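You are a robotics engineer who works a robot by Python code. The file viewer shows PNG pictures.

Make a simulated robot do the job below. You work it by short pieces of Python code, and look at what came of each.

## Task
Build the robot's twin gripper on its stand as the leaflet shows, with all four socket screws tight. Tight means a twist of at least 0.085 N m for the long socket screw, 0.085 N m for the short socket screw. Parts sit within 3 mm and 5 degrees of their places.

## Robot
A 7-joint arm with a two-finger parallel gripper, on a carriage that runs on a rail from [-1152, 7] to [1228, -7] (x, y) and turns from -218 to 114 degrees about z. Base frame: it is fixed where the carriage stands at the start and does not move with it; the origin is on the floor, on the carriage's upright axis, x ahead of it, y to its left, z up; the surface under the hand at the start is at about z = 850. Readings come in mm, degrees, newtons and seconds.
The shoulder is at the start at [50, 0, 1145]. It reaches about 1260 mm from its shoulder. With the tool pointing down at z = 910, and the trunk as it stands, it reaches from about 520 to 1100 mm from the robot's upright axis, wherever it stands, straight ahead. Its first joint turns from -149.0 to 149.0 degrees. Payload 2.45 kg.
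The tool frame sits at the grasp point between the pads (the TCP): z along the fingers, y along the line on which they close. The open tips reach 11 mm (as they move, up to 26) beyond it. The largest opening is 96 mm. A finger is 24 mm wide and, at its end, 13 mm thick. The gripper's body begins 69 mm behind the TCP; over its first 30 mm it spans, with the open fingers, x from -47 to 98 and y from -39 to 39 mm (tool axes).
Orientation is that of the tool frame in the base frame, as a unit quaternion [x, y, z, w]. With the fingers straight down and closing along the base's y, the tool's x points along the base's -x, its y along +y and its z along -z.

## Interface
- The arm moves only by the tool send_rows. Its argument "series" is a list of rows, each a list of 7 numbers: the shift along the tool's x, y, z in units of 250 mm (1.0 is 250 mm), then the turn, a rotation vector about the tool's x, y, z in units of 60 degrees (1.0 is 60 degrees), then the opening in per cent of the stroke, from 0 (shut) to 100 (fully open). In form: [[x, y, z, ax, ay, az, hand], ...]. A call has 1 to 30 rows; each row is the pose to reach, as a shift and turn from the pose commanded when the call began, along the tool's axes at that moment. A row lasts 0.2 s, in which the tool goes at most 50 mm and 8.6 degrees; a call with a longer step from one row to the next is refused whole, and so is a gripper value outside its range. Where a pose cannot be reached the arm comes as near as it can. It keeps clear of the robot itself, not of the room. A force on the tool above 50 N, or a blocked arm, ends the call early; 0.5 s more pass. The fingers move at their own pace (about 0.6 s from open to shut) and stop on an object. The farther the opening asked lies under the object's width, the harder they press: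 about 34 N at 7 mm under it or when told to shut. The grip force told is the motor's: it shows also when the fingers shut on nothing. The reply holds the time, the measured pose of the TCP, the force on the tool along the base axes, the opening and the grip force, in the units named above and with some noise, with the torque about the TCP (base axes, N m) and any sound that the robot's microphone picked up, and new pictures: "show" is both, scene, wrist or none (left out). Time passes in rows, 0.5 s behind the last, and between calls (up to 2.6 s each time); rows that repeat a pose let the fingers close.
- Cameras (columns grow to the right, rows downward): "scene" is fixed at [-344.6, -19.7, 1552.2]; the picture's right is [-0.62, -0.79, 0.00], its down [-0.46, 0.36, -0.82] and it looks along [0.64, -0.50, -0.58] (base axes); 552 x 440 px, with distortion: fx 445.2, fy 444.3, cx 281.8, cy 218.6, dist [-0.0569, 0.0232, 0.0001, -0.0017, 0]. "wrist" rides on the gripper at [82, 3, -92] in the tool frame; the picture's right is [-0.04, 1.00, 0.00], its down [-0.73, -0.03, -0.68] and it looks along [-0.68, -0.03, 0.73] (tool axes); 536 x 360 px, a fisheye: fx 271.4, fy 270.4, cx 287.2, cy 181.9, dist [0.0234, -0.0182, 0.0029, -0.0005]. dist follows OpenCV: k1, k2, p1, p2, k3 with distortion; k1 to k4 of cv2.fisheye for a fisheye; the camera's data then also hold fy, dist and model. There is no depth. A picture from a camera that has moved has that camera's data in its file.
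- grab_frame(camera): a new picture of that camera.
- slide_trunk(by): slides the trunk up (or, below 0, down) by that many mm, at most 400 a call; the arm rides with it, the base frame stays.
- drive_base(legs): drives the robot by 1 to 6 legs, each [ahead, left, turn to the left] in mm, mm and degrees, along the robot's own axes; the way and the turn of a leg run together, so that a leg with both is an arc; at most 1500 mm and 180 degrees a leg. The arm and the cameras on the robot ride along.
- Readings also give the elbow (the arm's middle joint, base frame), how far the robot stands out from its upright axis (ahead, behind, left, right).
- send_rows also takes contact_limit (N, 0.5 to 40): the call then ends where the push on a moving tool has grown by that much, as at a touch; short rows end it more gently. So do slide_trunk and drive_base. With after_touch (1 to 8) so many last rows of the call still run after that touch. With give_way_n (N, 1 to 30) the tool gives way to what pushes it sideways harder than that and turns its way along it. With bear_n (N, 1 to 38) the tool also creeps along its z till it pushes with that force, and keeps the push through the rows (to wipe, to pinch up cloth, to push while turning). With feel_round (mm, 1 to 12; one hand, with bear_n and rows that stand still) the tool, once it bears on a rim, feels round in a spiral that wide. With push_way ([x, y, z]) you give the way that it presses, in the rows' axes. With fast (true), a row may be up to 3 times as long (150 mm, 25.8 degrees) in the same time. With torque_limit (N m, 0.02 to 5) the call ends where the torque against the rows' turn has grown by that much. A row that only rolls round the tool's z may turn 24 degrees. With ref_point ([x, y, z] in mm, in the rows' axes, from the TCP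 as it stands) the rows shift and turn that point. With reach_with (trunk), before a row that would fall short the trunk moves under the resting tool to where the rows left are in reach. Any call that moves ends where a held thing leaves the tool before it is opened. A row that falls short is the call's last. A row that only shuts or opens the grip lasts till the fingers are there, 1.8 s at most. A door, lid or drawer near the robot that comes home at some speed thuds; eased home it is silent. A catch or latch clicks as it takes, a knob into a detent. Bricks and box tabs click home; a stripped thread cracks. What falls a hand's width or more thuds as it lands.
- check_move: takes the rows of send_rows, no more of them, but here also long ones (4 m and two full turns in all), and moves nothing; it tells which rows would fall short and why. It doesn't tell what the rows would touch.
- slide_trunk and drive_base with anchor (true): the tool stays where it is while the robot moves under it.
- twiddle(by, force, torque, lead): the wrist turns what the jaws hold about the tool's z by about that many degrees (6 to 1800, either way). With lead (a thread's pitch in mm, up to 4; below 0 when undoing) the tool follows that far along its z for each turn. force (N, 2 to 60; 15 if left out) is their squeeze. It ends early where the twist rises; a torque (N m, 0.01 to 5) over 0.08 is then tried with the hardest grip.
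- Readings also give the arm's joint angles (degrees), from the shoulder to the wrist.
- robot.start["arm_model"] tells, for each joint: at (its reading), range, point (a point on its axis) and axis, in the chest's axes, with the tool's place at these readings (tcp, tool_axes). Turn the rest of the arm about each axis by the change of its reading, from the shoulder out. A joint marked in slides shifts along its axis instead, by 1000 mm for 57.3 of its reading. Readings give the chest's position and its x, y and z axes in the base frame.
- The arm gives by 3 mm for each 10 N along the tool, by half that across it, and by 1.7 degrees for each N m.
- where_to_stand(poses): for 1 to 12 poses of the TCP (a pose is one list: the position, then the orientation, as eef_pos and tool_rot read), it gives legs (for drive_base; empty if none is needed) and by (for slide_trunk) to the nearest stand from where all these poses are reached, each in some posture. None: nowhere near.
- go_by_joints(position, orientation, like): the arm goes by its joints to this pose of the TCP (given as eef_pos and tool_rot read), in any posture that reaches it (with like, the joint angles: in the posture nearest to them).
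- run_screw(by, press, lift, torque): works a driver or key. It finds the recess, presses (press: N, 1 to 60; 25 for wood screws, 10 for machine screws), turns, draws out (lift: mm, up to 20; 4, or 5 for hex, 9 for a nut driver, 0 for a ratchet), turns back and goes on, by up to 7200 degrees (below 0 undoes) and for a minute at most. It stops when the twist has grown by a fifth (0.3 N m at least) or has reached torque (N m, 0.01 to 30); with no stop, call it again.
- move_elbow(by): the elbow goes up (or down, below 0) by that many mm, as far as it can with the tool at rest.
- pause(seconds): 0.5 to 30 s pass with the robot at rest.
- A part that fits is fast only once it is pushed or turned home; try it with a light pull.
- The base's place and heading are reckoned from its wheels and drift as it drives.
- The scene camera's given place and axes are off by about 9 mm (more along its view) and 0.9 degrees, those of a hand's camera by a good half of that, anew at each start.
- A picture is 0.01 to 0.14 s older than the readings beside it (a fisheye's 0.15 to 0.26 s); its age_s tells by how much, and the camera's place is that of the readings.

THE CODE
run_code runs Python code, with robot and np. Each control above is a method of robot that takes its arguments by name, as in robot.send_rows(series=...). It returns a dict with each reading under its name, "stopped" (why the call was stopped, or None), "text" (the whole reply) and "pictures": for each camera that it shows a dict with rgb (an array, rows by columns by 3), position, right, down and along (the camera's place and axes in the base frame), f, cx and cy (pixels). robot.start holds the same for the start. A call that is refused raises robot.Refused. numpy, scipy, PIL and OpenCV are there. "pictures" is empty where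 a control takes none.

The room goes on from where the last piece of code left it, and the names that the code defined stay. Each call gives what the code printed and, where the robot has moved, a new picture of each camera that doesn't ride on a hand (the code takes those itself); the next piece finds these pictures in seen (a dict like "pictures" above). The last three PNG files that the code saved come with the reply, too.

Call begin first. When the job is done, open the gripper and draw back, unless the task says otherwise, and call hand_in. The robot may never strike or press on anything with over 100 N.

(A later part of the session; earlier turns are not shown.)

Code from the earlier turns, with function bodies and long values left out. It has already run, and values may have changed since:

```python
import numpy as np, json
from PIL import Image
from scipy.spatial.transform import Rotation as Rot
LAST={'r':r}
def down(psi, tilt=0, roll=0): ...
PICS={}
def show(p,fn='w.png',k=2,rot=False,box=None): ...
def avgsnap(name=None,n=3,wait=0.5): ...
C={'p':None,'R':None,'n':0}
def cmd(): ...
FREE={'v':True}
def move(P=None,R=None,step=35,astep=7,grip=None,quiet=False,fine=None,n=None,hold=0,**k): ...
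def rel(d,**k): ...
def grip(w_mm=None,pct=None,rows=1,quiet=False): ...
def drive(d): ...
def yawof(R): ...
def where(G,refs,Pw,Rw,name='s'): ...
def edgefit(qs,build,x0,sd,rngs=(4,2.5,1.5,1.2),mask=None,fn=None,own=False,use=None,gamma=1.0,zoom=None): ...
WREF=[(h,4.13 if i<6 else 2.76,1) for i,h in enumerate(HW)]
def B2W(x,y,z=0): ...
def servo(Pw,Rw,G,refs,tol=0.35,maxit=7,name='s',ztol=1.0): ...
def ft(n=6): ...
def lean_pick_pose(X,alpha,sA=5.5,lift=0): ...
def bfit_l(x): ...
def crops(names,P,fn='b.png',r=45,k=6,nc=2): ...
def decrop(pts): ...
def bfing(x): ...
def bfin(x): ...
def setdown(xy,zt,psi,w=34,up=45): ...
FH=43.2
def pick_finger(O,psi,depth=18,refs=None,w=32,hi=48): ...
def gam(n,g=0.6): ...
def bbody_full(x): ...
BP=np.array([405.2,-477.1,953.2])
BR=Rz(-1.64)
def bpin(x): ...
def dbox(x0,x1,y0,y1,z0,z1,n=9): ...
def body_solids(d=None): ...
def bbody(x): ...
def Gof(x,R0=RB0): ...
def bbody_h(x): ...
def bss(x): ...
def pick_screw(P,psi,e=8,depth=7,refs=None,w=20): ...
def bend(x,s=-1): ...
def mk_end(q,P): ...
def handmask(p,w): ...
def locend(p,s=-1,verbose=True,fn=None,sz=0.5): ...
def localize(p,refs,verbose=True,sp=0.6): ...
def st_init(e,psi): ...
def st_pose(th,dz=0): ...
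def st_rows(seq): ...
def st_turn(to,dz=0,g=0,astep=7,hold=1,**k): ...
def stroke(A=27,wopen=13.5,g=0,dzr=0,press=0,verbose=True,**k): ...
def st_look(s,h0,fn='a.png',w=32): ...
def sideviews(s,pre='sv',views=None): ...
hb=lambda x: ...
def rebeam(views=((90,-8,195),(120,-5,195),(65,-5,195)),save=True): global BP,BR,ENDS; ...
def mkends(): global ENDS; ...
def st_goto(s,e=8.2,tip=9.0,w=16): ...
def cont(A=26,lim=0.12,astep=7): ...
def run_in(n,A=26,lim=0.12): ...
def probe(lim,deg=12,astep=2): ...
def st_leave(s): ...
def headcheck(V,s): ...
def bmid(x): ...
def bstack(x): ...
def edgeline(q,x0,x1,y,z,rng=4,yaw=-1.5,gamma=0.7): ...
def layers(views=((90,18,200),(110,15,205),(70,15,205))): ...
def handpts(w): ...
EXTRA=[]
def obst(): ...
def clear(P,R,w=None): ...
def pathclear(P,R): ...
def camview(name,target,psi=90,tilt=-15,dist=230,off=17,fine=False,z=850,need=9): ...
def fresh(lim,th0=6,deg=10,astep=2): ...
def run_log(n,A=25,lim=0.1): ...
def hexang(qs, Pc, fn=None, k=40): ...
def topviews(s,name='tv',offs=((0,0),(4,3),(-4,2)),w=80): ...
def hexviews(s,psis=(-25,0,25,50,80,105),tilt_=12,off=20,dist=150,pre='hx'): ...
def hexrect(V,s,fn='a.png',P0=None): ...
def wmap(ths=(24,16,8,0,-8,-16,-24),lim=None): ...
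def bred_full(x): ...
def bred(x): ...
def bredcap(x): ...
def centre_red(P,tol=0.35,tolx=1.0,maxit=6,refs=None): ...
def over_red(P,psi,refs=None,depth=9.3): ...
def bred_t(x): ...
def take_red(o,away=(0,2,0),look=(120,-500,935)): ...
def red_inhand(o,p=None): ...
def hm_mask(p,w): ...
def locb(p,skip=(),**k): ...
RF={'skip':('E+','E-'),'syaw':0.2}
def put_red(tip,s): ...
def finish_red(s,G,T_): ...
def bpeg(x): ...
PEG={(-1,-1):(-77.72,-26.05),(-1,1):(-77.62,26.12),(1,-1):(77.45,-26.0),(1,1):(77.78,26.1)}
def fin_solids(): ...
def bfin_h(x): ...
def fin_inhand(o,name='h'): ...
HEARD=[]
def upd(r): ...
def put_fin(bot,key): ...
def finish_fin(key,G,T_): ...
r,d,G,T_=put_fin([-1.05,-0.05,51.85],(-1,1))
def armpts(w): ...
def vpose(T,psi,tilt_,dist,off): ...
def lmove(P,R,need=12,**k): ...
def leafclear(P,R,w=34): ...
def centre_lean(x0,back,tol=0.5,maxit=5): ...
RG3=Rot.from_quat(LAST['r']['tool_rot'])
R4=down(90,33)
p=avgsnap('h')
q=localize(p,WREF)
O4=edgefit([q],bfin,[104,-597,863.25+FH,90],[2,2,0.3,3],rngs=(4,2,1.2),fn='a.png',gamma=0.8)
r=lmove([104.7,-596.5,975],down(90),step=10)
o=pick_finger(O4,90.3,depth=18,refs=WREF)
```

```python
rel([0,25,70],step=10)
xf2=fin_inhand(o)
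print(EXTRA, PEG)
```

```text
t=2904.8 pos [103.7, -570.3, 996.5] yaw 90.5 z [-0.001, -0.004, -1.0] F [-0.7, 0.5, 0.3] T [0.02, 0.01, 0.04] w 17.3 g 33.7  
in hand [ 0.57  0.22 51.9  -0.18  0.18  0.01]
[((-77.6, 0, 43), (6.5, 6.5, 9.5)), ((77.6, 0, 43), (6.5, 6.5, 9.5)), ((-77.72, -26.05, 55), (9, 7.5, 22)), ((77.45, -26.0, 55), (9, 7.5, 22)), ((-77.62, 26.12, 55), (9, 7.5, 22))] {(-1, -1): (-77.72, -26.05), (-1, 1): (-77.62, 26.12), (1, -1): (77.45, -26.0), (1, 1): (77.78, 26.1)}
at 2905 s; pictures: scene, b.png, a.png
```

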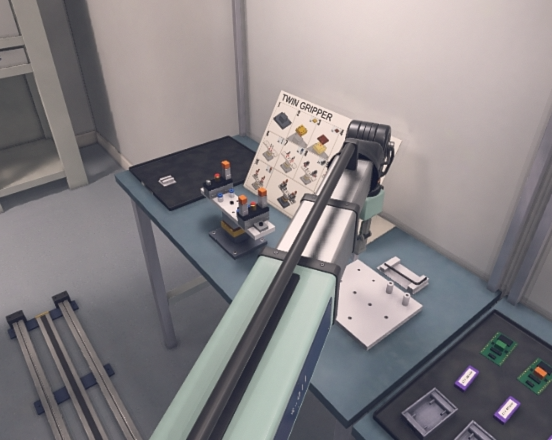

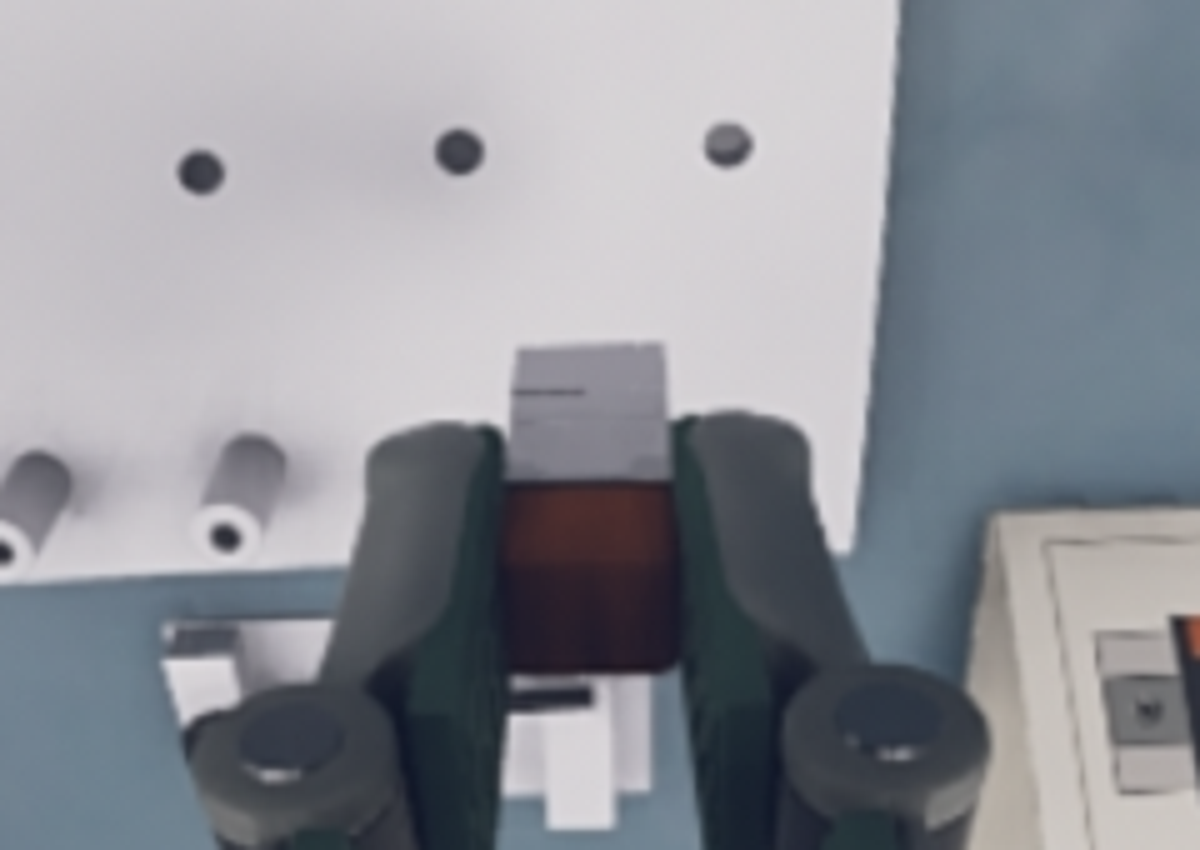

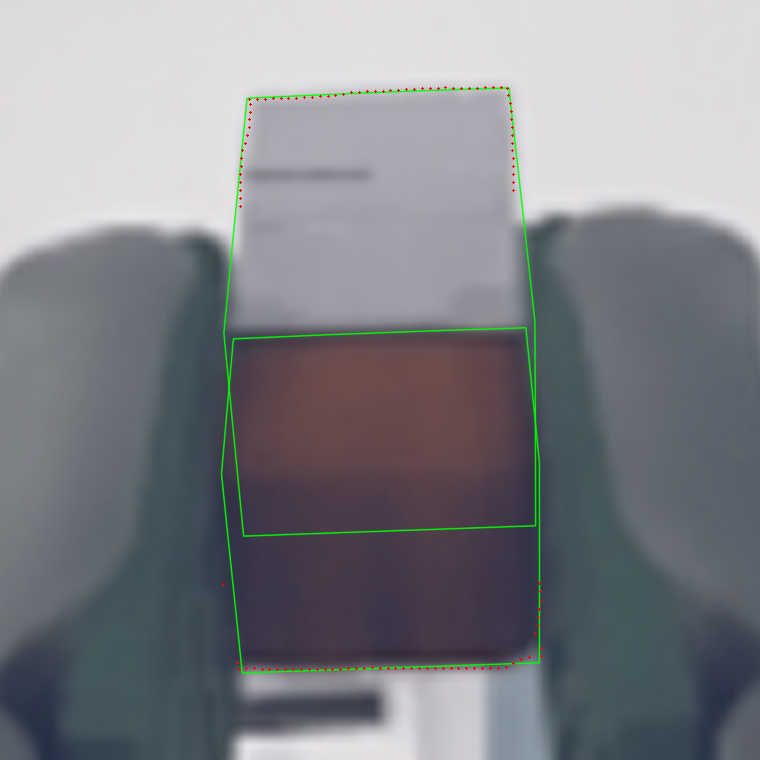

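```python
xf=xf2; FREE['v']=True
move([104,-500,1120],down(90),step=20)
r=drive(223)
T_=B2W(*PEG[(1,1)],33.2)
move([T_[0],T_[1],1120],down(90+yawof(BR)),step=20)
p=avgsnap('h'); show(p,'b.png',2); q=locb(p,**RF); print(q['P']-p['P'] if 'P' in p else '')
```

```text
t=2907.3 pos [104.4, -500.8, 1119.4] yaw 90.0 z [0.004, -0.001, -1.0] F [0.2, 0.4, -0.2] T [-0.02, 0.02, -0.03] w 17.3 g 33.8  
t=2909.3 pos [328.1, -502.8, 1119.5] yaw 89.8 z [0.006, -0.0, -1.0] F [-0.4, 0.0, -0.5] T [-0.03, 0.01, -0.02] w 17.3 g 34.1  
[-47.3, -0.3, 0.4] [-49.5, -0.5, 1154.8]
t=2912.3 pos [482.1, -451.3, 1118.9] yaw 89.4 z [0.003, -0.0, -1.0] F [-0.2, -0.2, 0.8] T [0.01, -0.03, 0.01] w 17.3 g 34.3  
 locb ['D1', 'D2', 'b-1-1', 'b-1+1', 'b+1-1', 'b+1+1'] corr [ 0.27 -0.13 -0.05] [0.02 0.02 0.24] px 0.11
at 2913 s; pictures: scene, b.png
```

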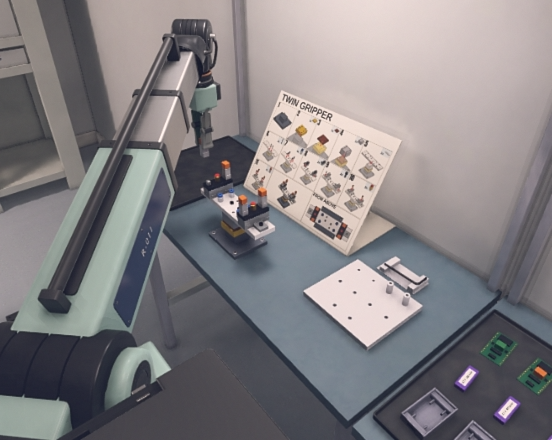

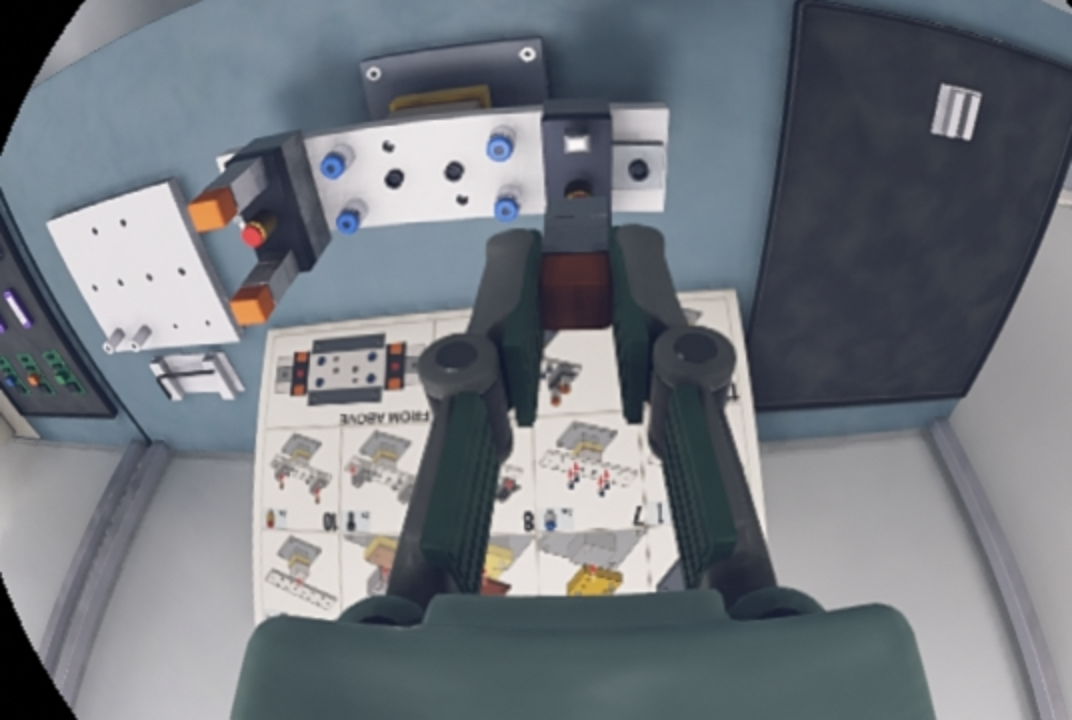

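```python
r,d,G,T_=put_fin([xf[0],xf[1],xf[2]],(1,1)); print(r['stopped'],d,HEARD[-3:])
```

```text
t=2917.3 pos [482.8, -454.6, 1053.7] yaw 89.0 z [-0.003, 0.003, -1.0] F [0.6, 0.0, 0.3] T [-0.03, 0.01, 0.0] w 17.3 g 33.7  
 err [ 0.58  0.06 -0.44] [-0.22 -0.21 -0.2 ] n 5
 err [ 0.01 -0.54 -0.24] [-0.26 -0.21 -0.11] n 5
 err [-0.25 -0.4  -0.11] [-0.21 -0.24 -0.17] n 5
 err [-0.26  0.83  0.08] [-0.24 -0.28 -0.11] n 5
 err [-0.01 -0.58 -0.11] [-0.19 -0.17 -0.13] n 5
 err [0.53 0.19 0.22] [-0.2  -0.27 -0.19] n 5
 err [-0.72  0.15  0.53] [-0.23 -0.25 -0.21] n 5
Traceback (most recent call last):
  File "code220", line 1, in <module>
    r,d,G,T_=put_fin([xf[0],xf[1],xf[2]],(1,1)); print(r['stopped'],d,HEARD[-3:])
             ~~~~~~~^^^^^^^^^^^^^^^^^^^^^^^^^^^
  File "code199", line 11, in put_fin
    assert np.linalg.norm(e[:2])<0.7
           ^^^^^^^^^^^^^^^^^^^^^^^^^
AssertionError
at 2923 s; pictures: scene
```

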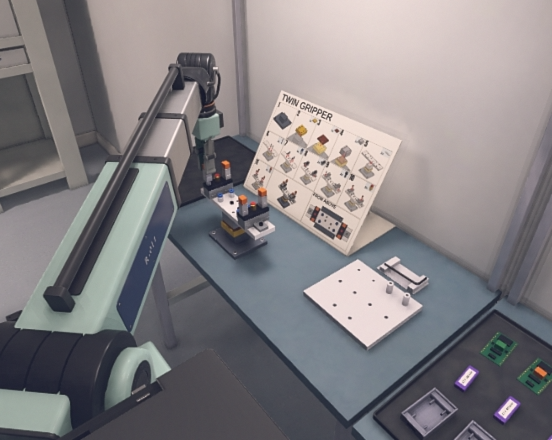

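```python
G=(np.array(xf[:3],float),down(90+yawof(BR)).inv()); T_=B2W(*PEG[(1,1)],33.2)
q,e=servo(T_+[0,0,13.5],Rot.identity(),G,RF,tol=0.4,maxit=9)
show(PICS['s'],'b.png',5,box=(170,30,410,200))
if np.linalg.norm(e[:2])<0.5:
    FREE['v']=False; r=rel([0,0,-14.5],step=0.8,contact_limit=4); d=where(G,RF,T_,Rot.identity()); show(PICS['s'],'a.png',5,box=(170,30,410,200)); print(HEARD[-3:])
```

```text
err [-0.71  0.15  0.49] [-0.24 -0.25 -0.2 ] n 5
 err [ 0.07 -0.43  0.47] [-0.19 -0.21 -0.17] n 5
 err [-0.23  0.99  0.47] [-0.19 -0.23 -0.14] n 5
 err [-0.06 -0.23  0.57] [-0.21 -0.22 -0.07] n 4
t=2929.5 pos [483.8, -453.5, 1046.2] yaw 89.0 z [-0.003, 0.0, -1.0] F [1.3, -0.7, -0.3] T [-0.03, -0.01, -0.04] w 17.3 g 34.1 STOP:stopped in row 10: touch 
 locb ['D1', 'D2', 'b-1-1', 'b-1+1'] corr [-0.48  0.72  0.73] [-0.02 -0.03 -0.15] px 0.10
 part-target [-0.25  0.1   8.74] rot [ 0.01  0.16 -0.25] F [0.42, -0.36, -0.32] T [0.01, -0.02, 0.02]
[(2700.6, ['heard: snap']), (2744.5, ['heard: snap']), (2811.2, ['heard: snap'])]
at 2930 s; pictures: scene, b.png, a.png
```

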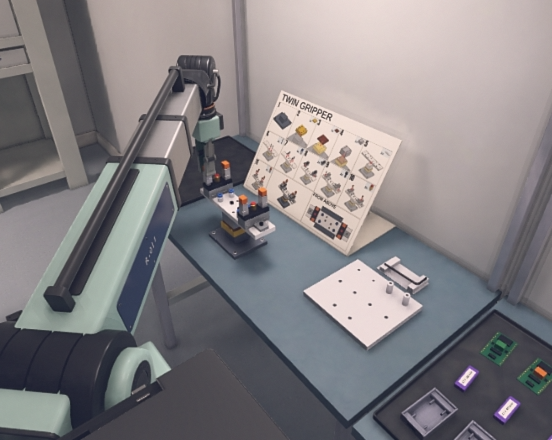

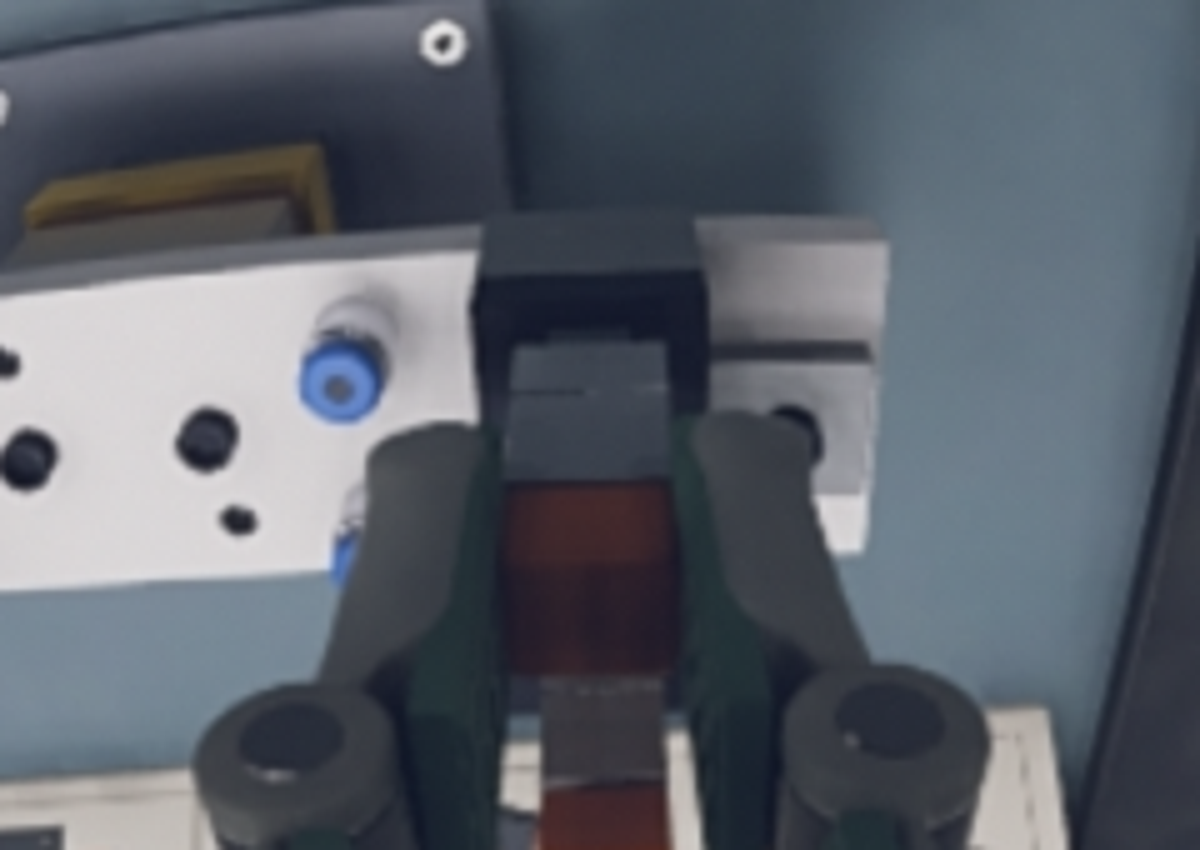

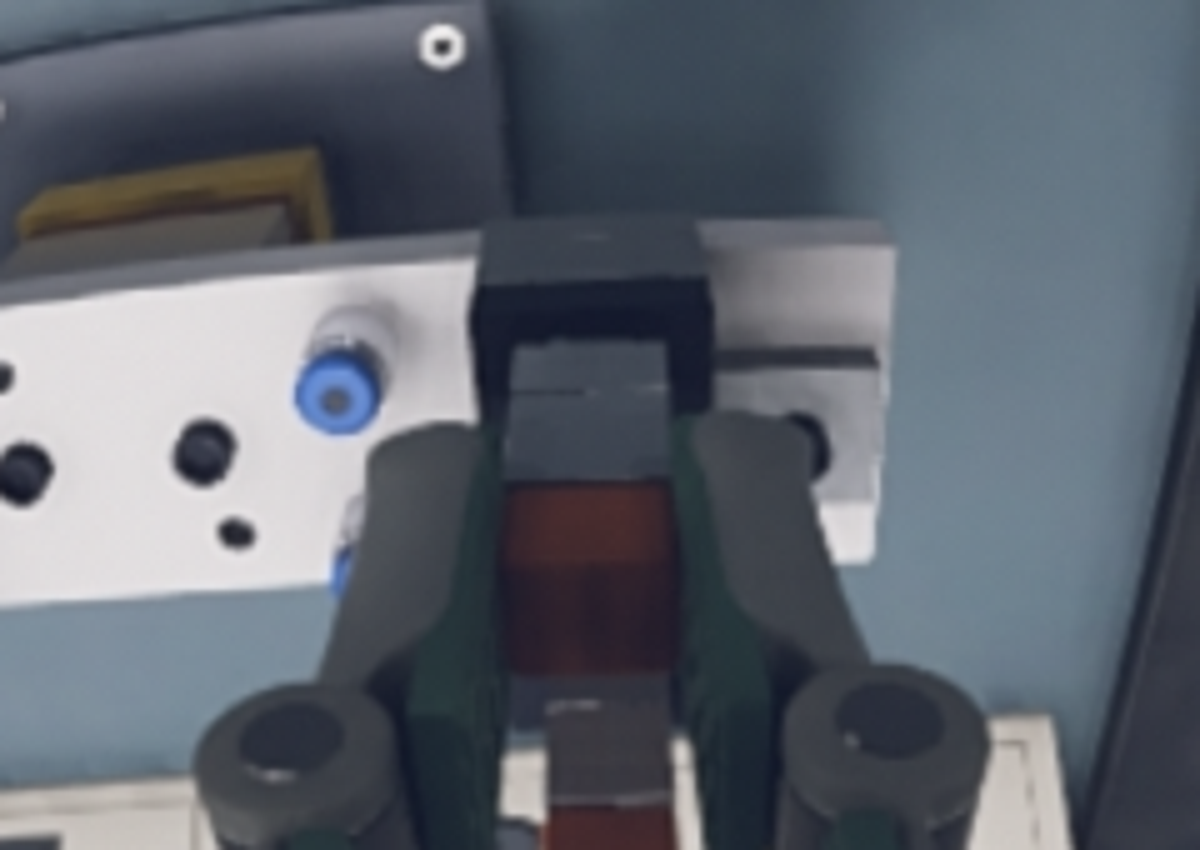

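```python
FREE['v']=False; print(ft(2),C['p'])
r=rel([0,0,-9.3],step=0.6,contact_limit=4); d=where(G,RF,T_,Rot.identity()); show(PICS['s'],'a.png',5,box=(170,30,410,200)); print(HEARD[-3:])
```

```text
(array([ 0.01,  0.1 , -0.21]), array([-0.01,  0.02,  0.01])) [ 483.06 -453.46 1046.2 ]
t=2934.4 pos [483.4, -452.1, 1038.1] yaw 89.0 z [-0.001, 0.001, -1.0] F [0.2, -0.2, 0.0] T [0.04, -0.04, -0.04] w 17.3 g 33.9  
 locb ['D1', 'D2', 'b-1-1', 'b-1+1'] corr [-1.04  0.1   0.81] [-0.02 -0.02 -0.27] px 0.10
 part-target [-0.37  0.05  0.34] rot [ 0.12  0.12 -0.42] F [0.74, 0.1, 0.52] T [0.02, 0.02, 0.04]
[(2700.6, ['heard: snap']), (2744.5, ['heard: snap']), (2811.2, ['heard: snap'])]
at 2935 s; pictures: scene, a.png
```

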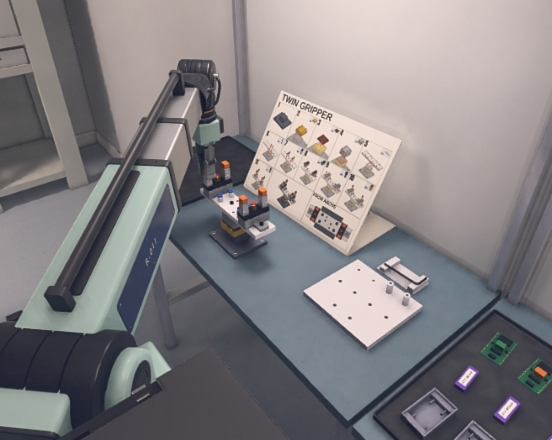

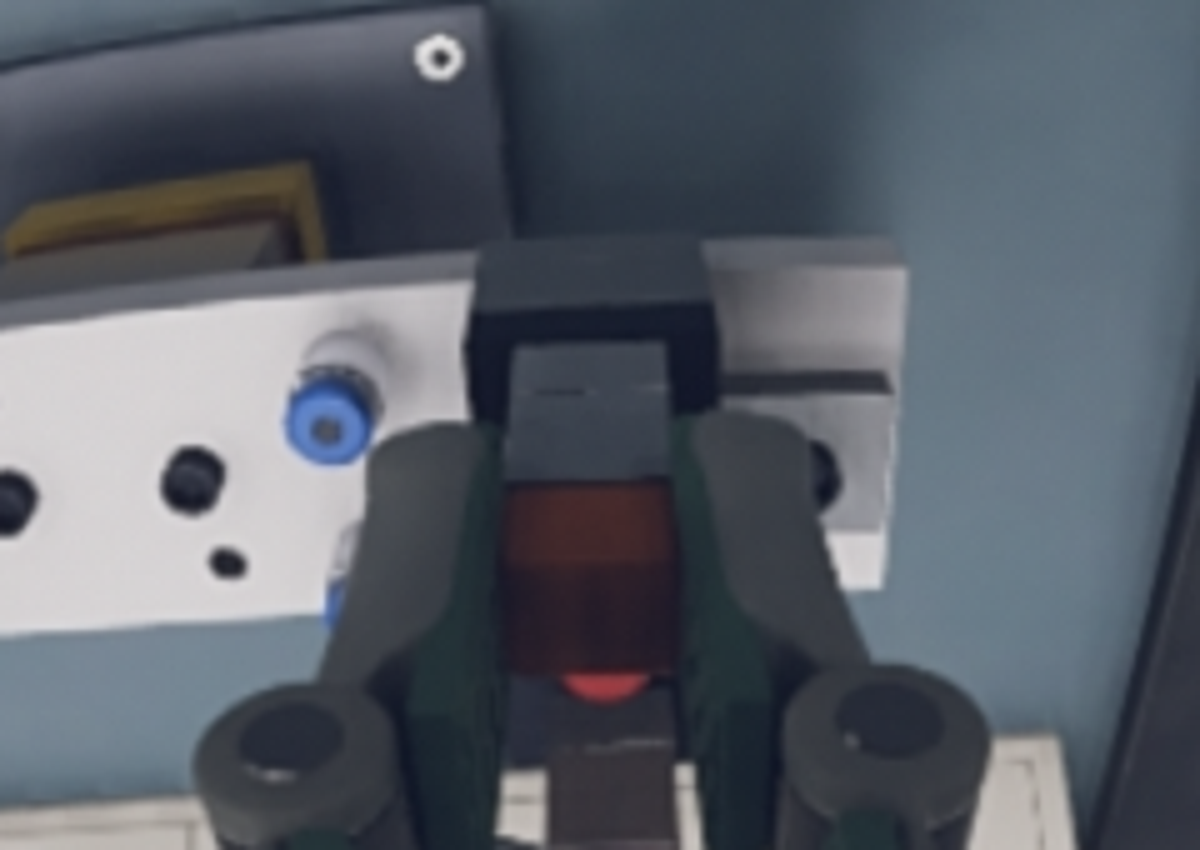

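```python
n0=len(HEARD)
for i in range(6):
    r=rel([0,0,-0.5],step=0.25,quiet=True); F,T=ft(2); print(LAST['r']['eef_pos'],F,HEARD[n0:])
    if len(HEARD)>n0 or F[2]>5: break
d=where(G,RF,T_,Rot.identity())
```

```text
>> 2935.7 ['heard: snap']
!! ['heard: snap']
[483.6, -452.2, 1038.1] [1.77 1.03 2.67] [(2935.7, ['heard: snap'])]
 locb ['D1', 'D2', 'b-1-1', 'b-1+1'] corr [-0.84  0.1   1.  ] [-0.03 -0.03 -0.28] px 0.08
 part-target [0.05 0.02 0.5 ] rot [ 0.1   0.08 -0.42] F [1.63, 0.86, 2.52] T [0.01, -0.02, 0.0]
at 2937 s; pictures: scene
```

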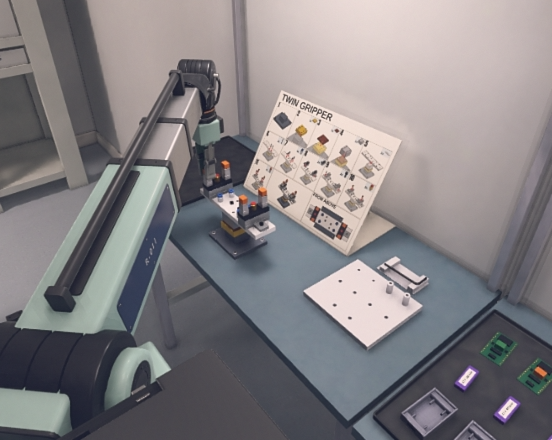

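```python
finish_fin((1,1),G,T_); show(PICS['f'],'b.png',2)
```

```text
[483.8, -452.1, 1038.1] [1.94 0.66 2.88]
[483.8, -452.1, 1038.1] [1.96 0.86 2.66]
[483.8, -452.1, 1038.0] [1.06 0.2  4.95]
 locb ['D1', 'D2', 'b-1-1', 'b-1+1'] corr [-0.85  0.14  0.98] [-0.02 -0.04 -0.26] px 0.10
 part-target [0.14 0.1  0.43] rot [ 0.03  0.16 -0.41] F [1.42, 0.16, 4.65] T [-0.04, 0.02, 0.03]
 locb ['D1', 'b-1-1', 'b-1+1', 'b+1+1'] corr [0.49 0.44 0.41] [ 0.03  0.01 -0.33] px 0.13
finger [77.76 26.52 77.88] -0.7128956607595711
at 2948 s; pictures: scene, c.png, b.png
```

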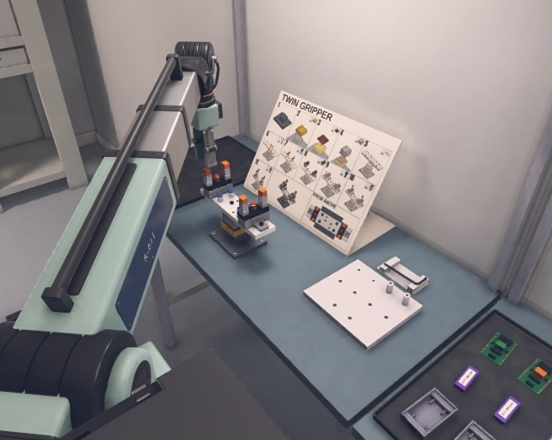

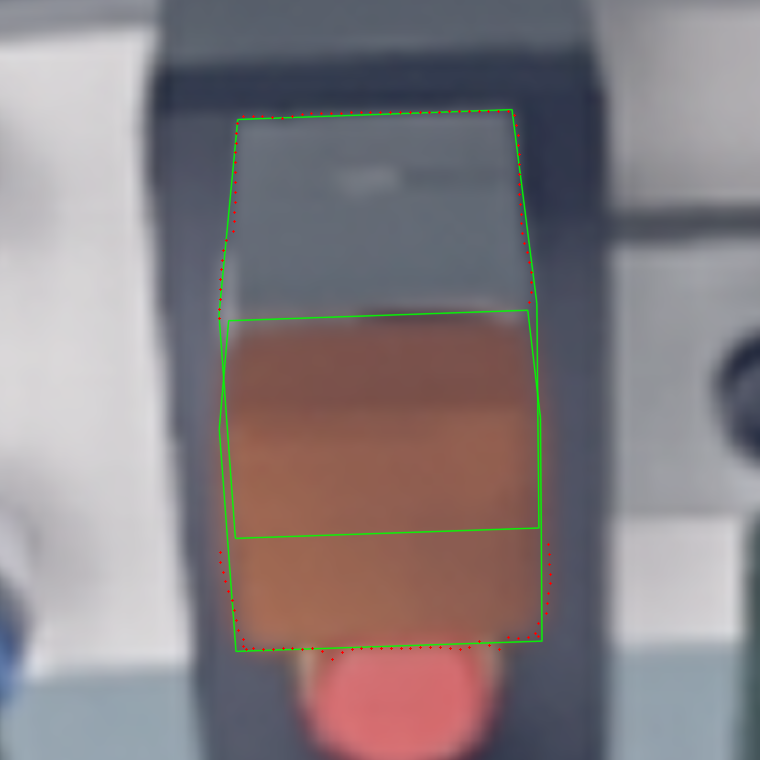

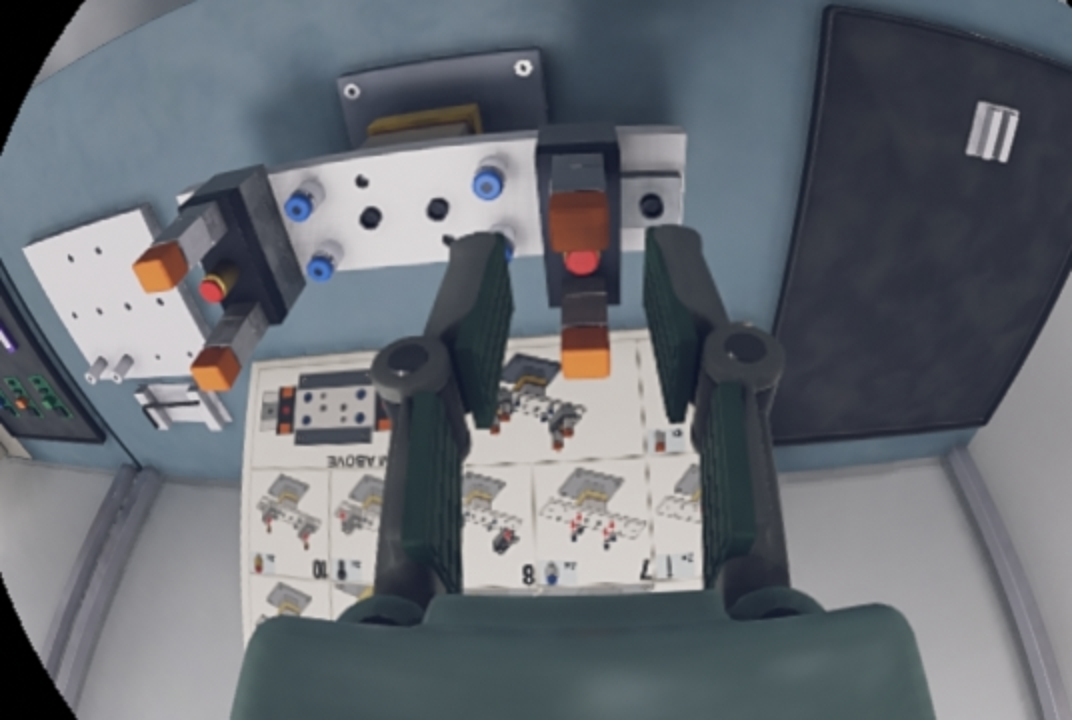

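```python
FREE['v']=True
rel([0,0,40],step=10)
rebeam(views=((90,-8,215),(120,-5,215),(65,-5,215)))
show(PICS['bm0'],'a.png',2); show(PICS['bm1'],'b.png',2); show(PICS['bm2'],'c.png',2)
```

```text
t=2949.2 pos [482.8, -452.8, 1113.4] yaw 89.0 z [-0.003, 0.0, -1.0] F [-0.2, -0.6, -0.1] T [0.0, -0.01, 0.04] w 34.1 g 0.2  
bm0 [ 404.4 -469.4 1064. ] dist 215
 n 2 3 [ 405.72 -477.64  953.  ] yaw -0.47 tilt [ 0.02 -0.01]
bm1 [ 392.6 -465.5 1063.2] dist 215
 n 2 2 [ 405.52 -477.39  952.93] yaw -0.22 tilt [0.   0.01]
bm2 [ 406.7 -462.5 1062.3] dist 215
 n 2 2 [ 405.83 -477.43  952.87] yaw -0.68 tilt [-0.02 -0.03]
beam [ 405.69 -477.49  953.2 ] -0.45507055698082605
at 2956 s; pictures: scene, a.png, b.png, c.png
```

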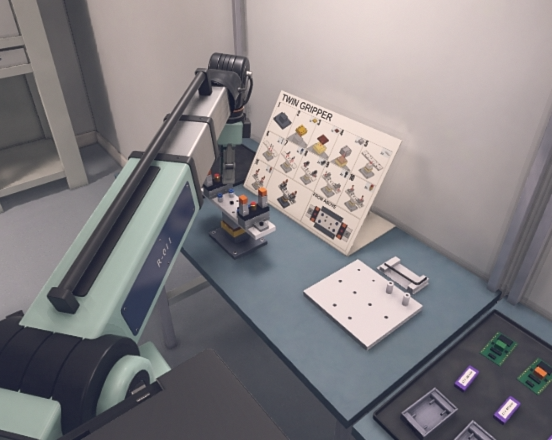

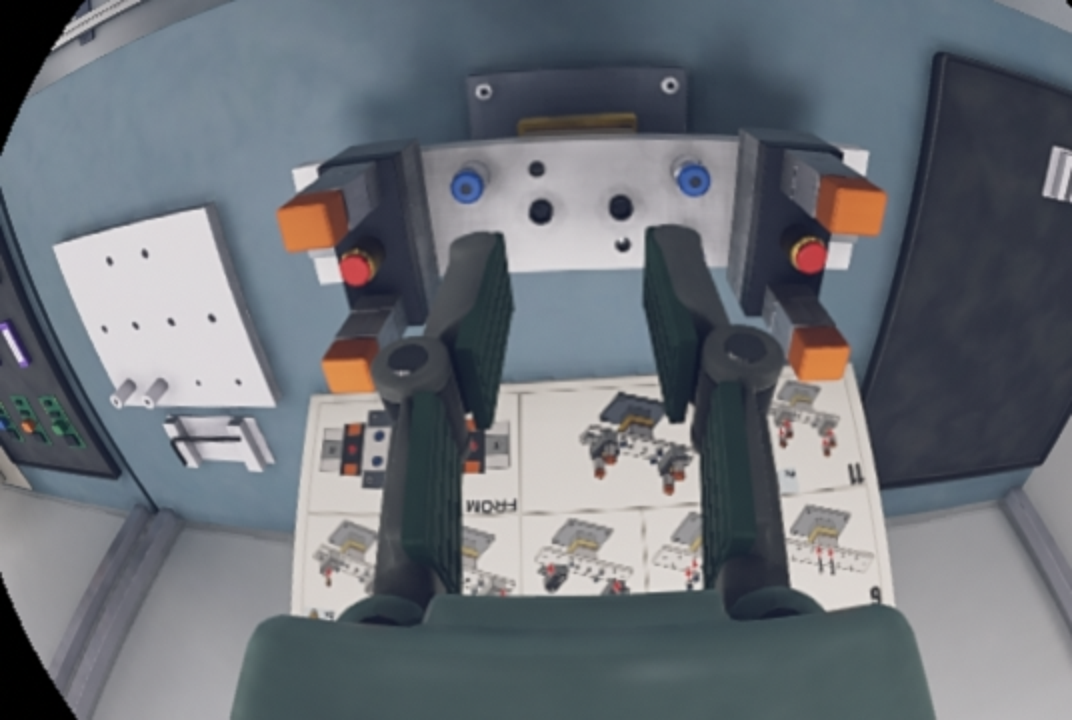

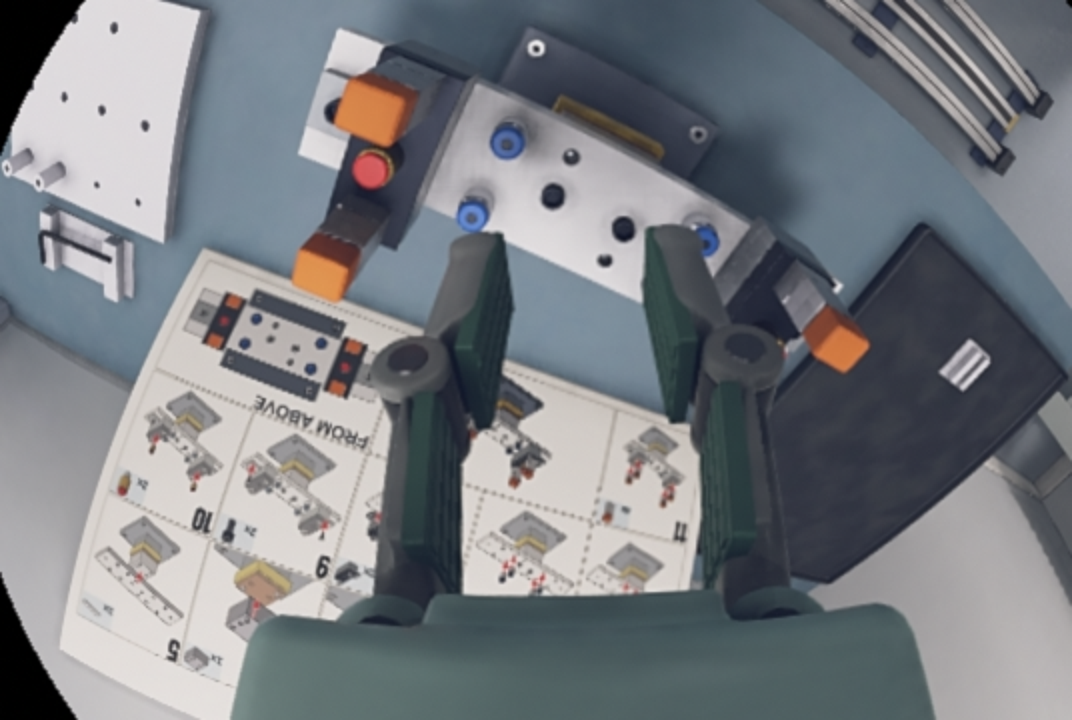

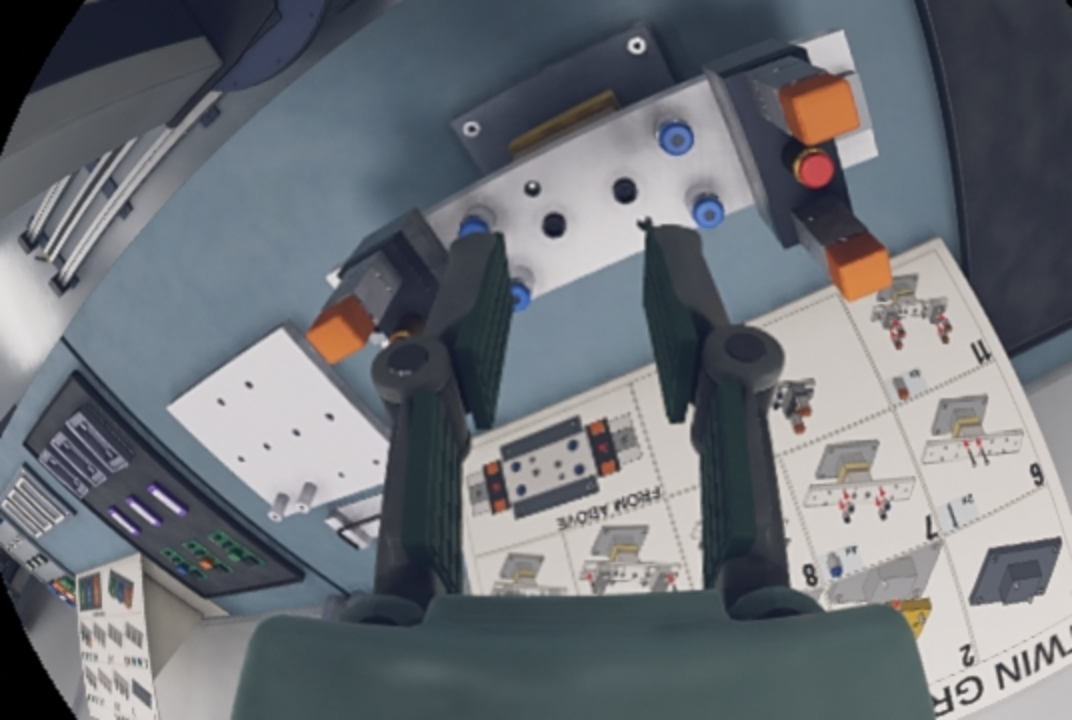

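```python
FREE['v']=True
move([405,-440,1130],down(90),step=15)
drive(-130)
move([405,-380,1130],down(90,10),step=15)
p=camview('v1',(405,-477,960),psi=90,tilt=38,dist=250,off=14,need=30)
im=Image.fromarray(p['rgb'][::-1,::-1]).resize((536*3,360*3),Image.BICUBIC).crop((200,380,1300,1080)); im.save('a.png')
print(LAST['r']['text'][:900])
```

```text
t=2957.3 pos [404.8, -440.5, 1130.1] yaw 90.2 z [0.001, -0.001, -1.0] F [0.8, -0.4, 0.1] T [0.03, 0.02, -0.02] w 34.1 g 0.1  
t=2958.8 pos [274.6, -439.3, 1130.0] yaw 90.2 z [0.003, 0.0, -1.0] F [-0.6, -0.6, 0.0] T [0.02, -0.03, -0.05] w 34.1 g 0.0  
[-178.1, 0.8, 0.4] [-177.1, 1.6, 1155.0]
t=2961.8 pos [405.6, -380.7, 1130.2] yaw 89.9 z [-0.002, -0.173, -0.985] F [-0.9, 0.4, 0.6] T [0.02, 0.01, -0.01] w 34.1 g 0.0  
v1 [ 403.5 -369.8 1033.1] dist 250
time: 2963.8
eef_pos: [403.5, -369.8, 1033.1]
tool_rot: [0.668, 0.669, -0.231, 0.23]
wrist_force: [0.1, 0.0, 0.0]
mean force: [0.06, 0.23, -0.13]
wrist_torque: [0.01, -0.01, -0.05]
grip_width: 34.1
grasp_force: 0.1
joint angles: [24.6, 95.0, 3.6, 3.6, -34.9, -79.5, 67.6]
elbow: [315.3, -196.0, 1195.1]
trunk travel left (down, up): [-659.0, 51.0]
robot x, y, heading: [-176.0, -3.0, 0.3]
stands out: [1618.0, 1186.0, 241.0, 401.0]
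chest position: [-177.5, 1.6, 1155.0]
chest axes: [[1.0, 0.0094, 0.0], [-0.0094, 1.0, 0.0], [0.0, 0.0, 1.0]]
at 2964 s; pictures: scene, a.png
```

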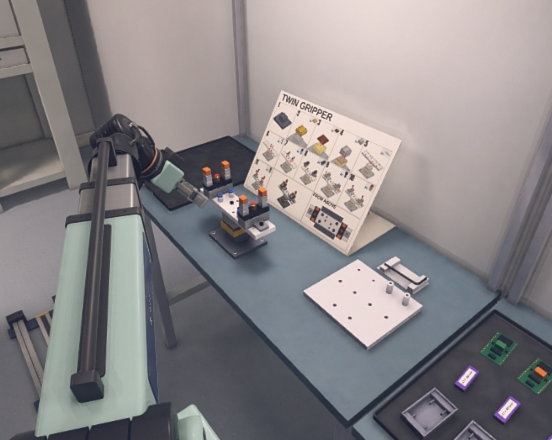

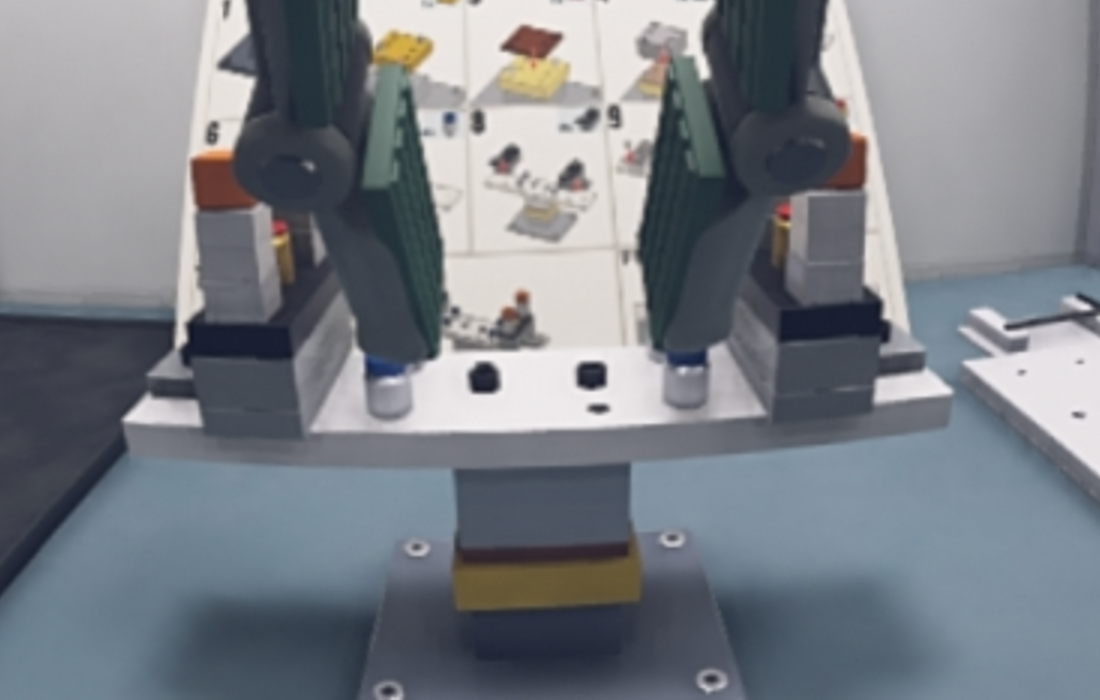

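```python
FREE['v']=True
R=cmd()[1]; rel(R.apply([0,0,-25])+[0,0,25],step=10)
grip(pct=100,rows=2)
def up(p,fn,box=(120,150,1500,1080),k=3):
    Image.fromarray(gam(p['rgb'],0.85)[::-1,::-1] if False else p['rgb'][::-1,::-1]).resize((536*k,360*k),Image.BICUBIC).crop(box).save(fn)
p=camview('v2',(405,-477,975),psi=90,tilt=36,dist=245,off=20,need=35); up(p,'a.png',(200,380,1300,1080))
move(cmd()[0]+[0,0,70],step=15)
p=camview('v3',(385,-477,980),psi=135,tilt=25,dist=235,off=20,need=35); up(p,'b.png',(200,380,1300,1080))
```

```text
t=2965.3 pos [404.3, -352.6, 1079.5] yaw 90.1 z [-0.001, -0.616, -0.787] F [-0.4, -0.1, 0.5] T [0.01, -0.01, -0.01] w 34.1 g 0.0  
t=2966.4 pos [404.2, -353.0, 1079.5] yaw 90.1 z [-0.001, -0.616, -0.787] F [-0.03, -0.16, 0.11] T [0.0, 0.01, 0.02] w 95.9 g 0.1  
v2 [ 401.7 -386.8 1076.2] dist 245
t=2969.2 pos [400.4, -388.8, 1146.5] yaw 90.0 z [0.003, -0.589, -0.808] F [0.1, 1.3, -0.1] T [0.01, 0.01, -0.02] w 95.9 g 0.1  
v3 [ 340.7 -434.3 1089. ] dist 235
at 2972 s; pictures: scene, a.png, b.png
```

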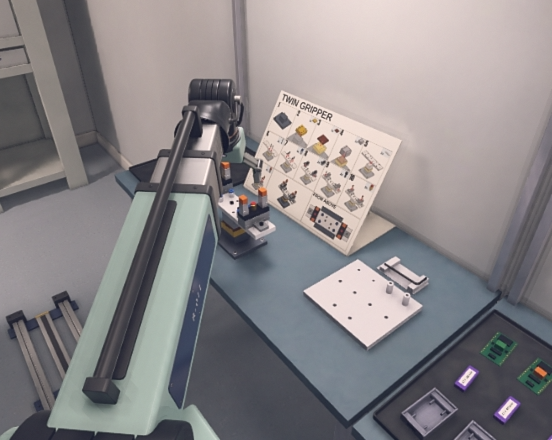

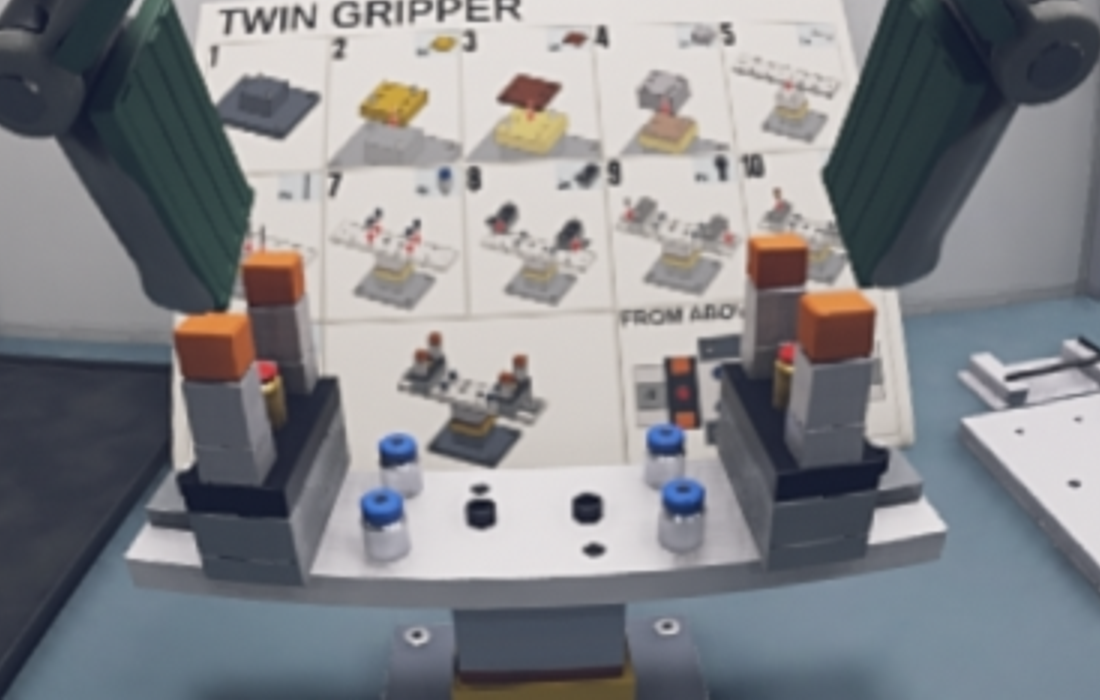

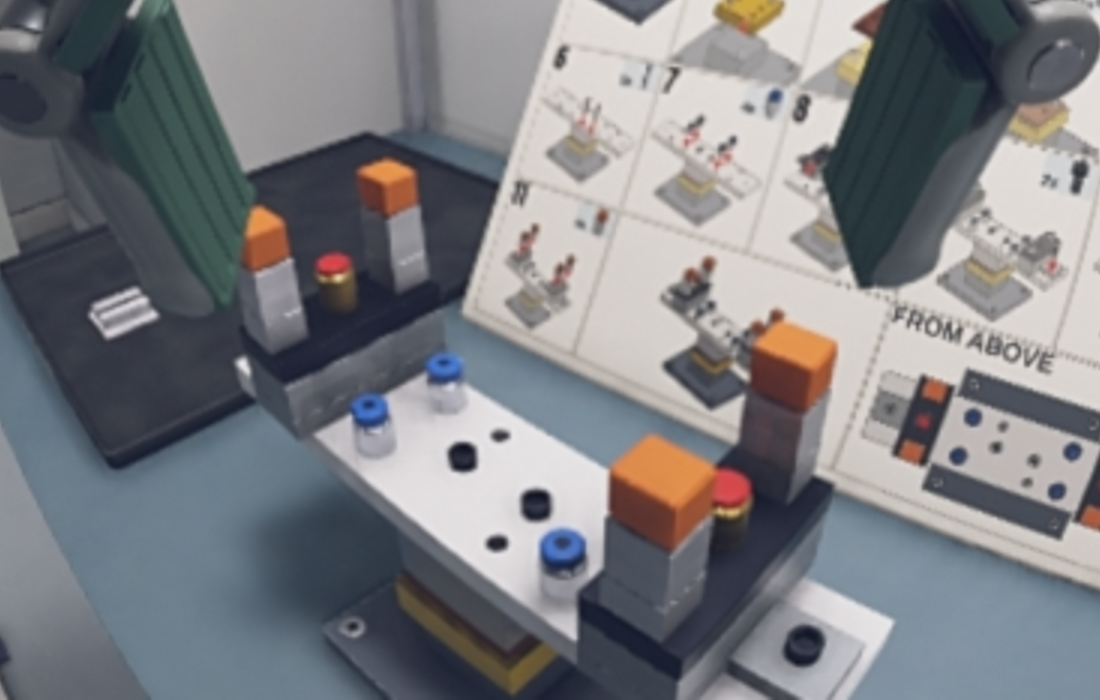

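```python
FREE['v']=True
qs=[]
for n in ['v2','v3','bm0','bm1','bm2']:
    try: qs.append((n,locb(PICS[n],**RF)))
    except Exception as e: print(n,e)
for key in PEG:
    use=[q for n,q in qs if n in (('v2','v3','bm1') if key[0]<0 else ('v2','bm0','bm2'))]
    x=edgefit(use,bfin,[*B2W(*PEG[key],33.2+FH),yawof(BR)+90],[1,1,1,2],gamma=0.7,fn='t.png',rngs=(2.5,1.5,1.2)); print(key,BR.inv().apply(x[:3]-BP),round(x[3]-yawof(BR)-90,1))
move(cmd()[0]+[0,0,90],step=15)
move([380,-380,1200],down(100,5),step=15)
drive(-330)
r=upd(robot.pause(seconds=2))
s1=np.mean([robot.grab_frame(camera='scene')['pictures']['scene']['rgb'] for i in range(3)],0).astype(np.uint8); s0=robot.start['pictures']['scene']['rgb']
Image.fromarray(s0).resize((1104,880),Image.BICUBIC).save('a.png'); Image.fromarray(s1).resize((1104,880),Image.BICUBIC).save('b.png')
p=avgsnap('end'); show(p,'c.png',2)
```

```text
locb ['D1', 'D2', 'b-1-1', 'b-1+1', 'b+1-1', 'b+1+1'] corr [-0.42  0.15  0.01] [0.02 0.02 0.12] px 0.18
 locb ['D1', 'D2', 'b-1+1', 'b+1+1'] corr [ 0.69  1.01 -0.22] [ 0.02 -0.02  0.2 ] px 0.20
 locb ['D1', 'b-1+1', 'b+1+1'] corr [0.19 0.43 0.05] [-0.01  0.    0.02] px 0.04
 locb ['D1', 'b-1+1'] corr [0.39 0.07 0.44] [-0.01 -0.03 -0.07] px 0.10
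 locb ['D1', 'b+1+1'] corr [ 0.51 -0.48  0.62] [-0.01  0.03  0.14] px 0.08
(-1, -1) [-77.75 -25.26  77.53] -1.0
(-1, 1) [-77.64  26.43  77.19] -0.7
(1, -1) [ 78.11 -26.73  76.1 ] 2.6
(1, 1) [77.77 26.11 77.04] -0.2
t=2973.5 pos [340.5, -433.3, 1176.3] yaw 134.8 z [0.297, -0.297, -0.907] F [-0.5, 0.4, -0.5] T [-0.02, 0.02, 0.02] w 95.9 g 0.1  
t=2975.1 pos [379.9, -381.1, 1200.7] yaw 99.9 z [0.013, -0.087, -0.996] F [0.3, -0.2, -0.6] T [-0.01, 0.01, 0.0] w 95.9 g 0.0  
t=2977.5 pos [57.2, -378.2, 1201.2] yaw 100.1 z [0.012, -0.085, -0.996] F [-0.4, -0.2, 1.4] T [-0.02, 0.03, -0.01] w 95.9 g 0.1  
[-503.3, 1.5, 0.6] [-501.0, 3.5, 1154.9]
at 2980 s; pictures: scene, a.png, b.png, c.png
```

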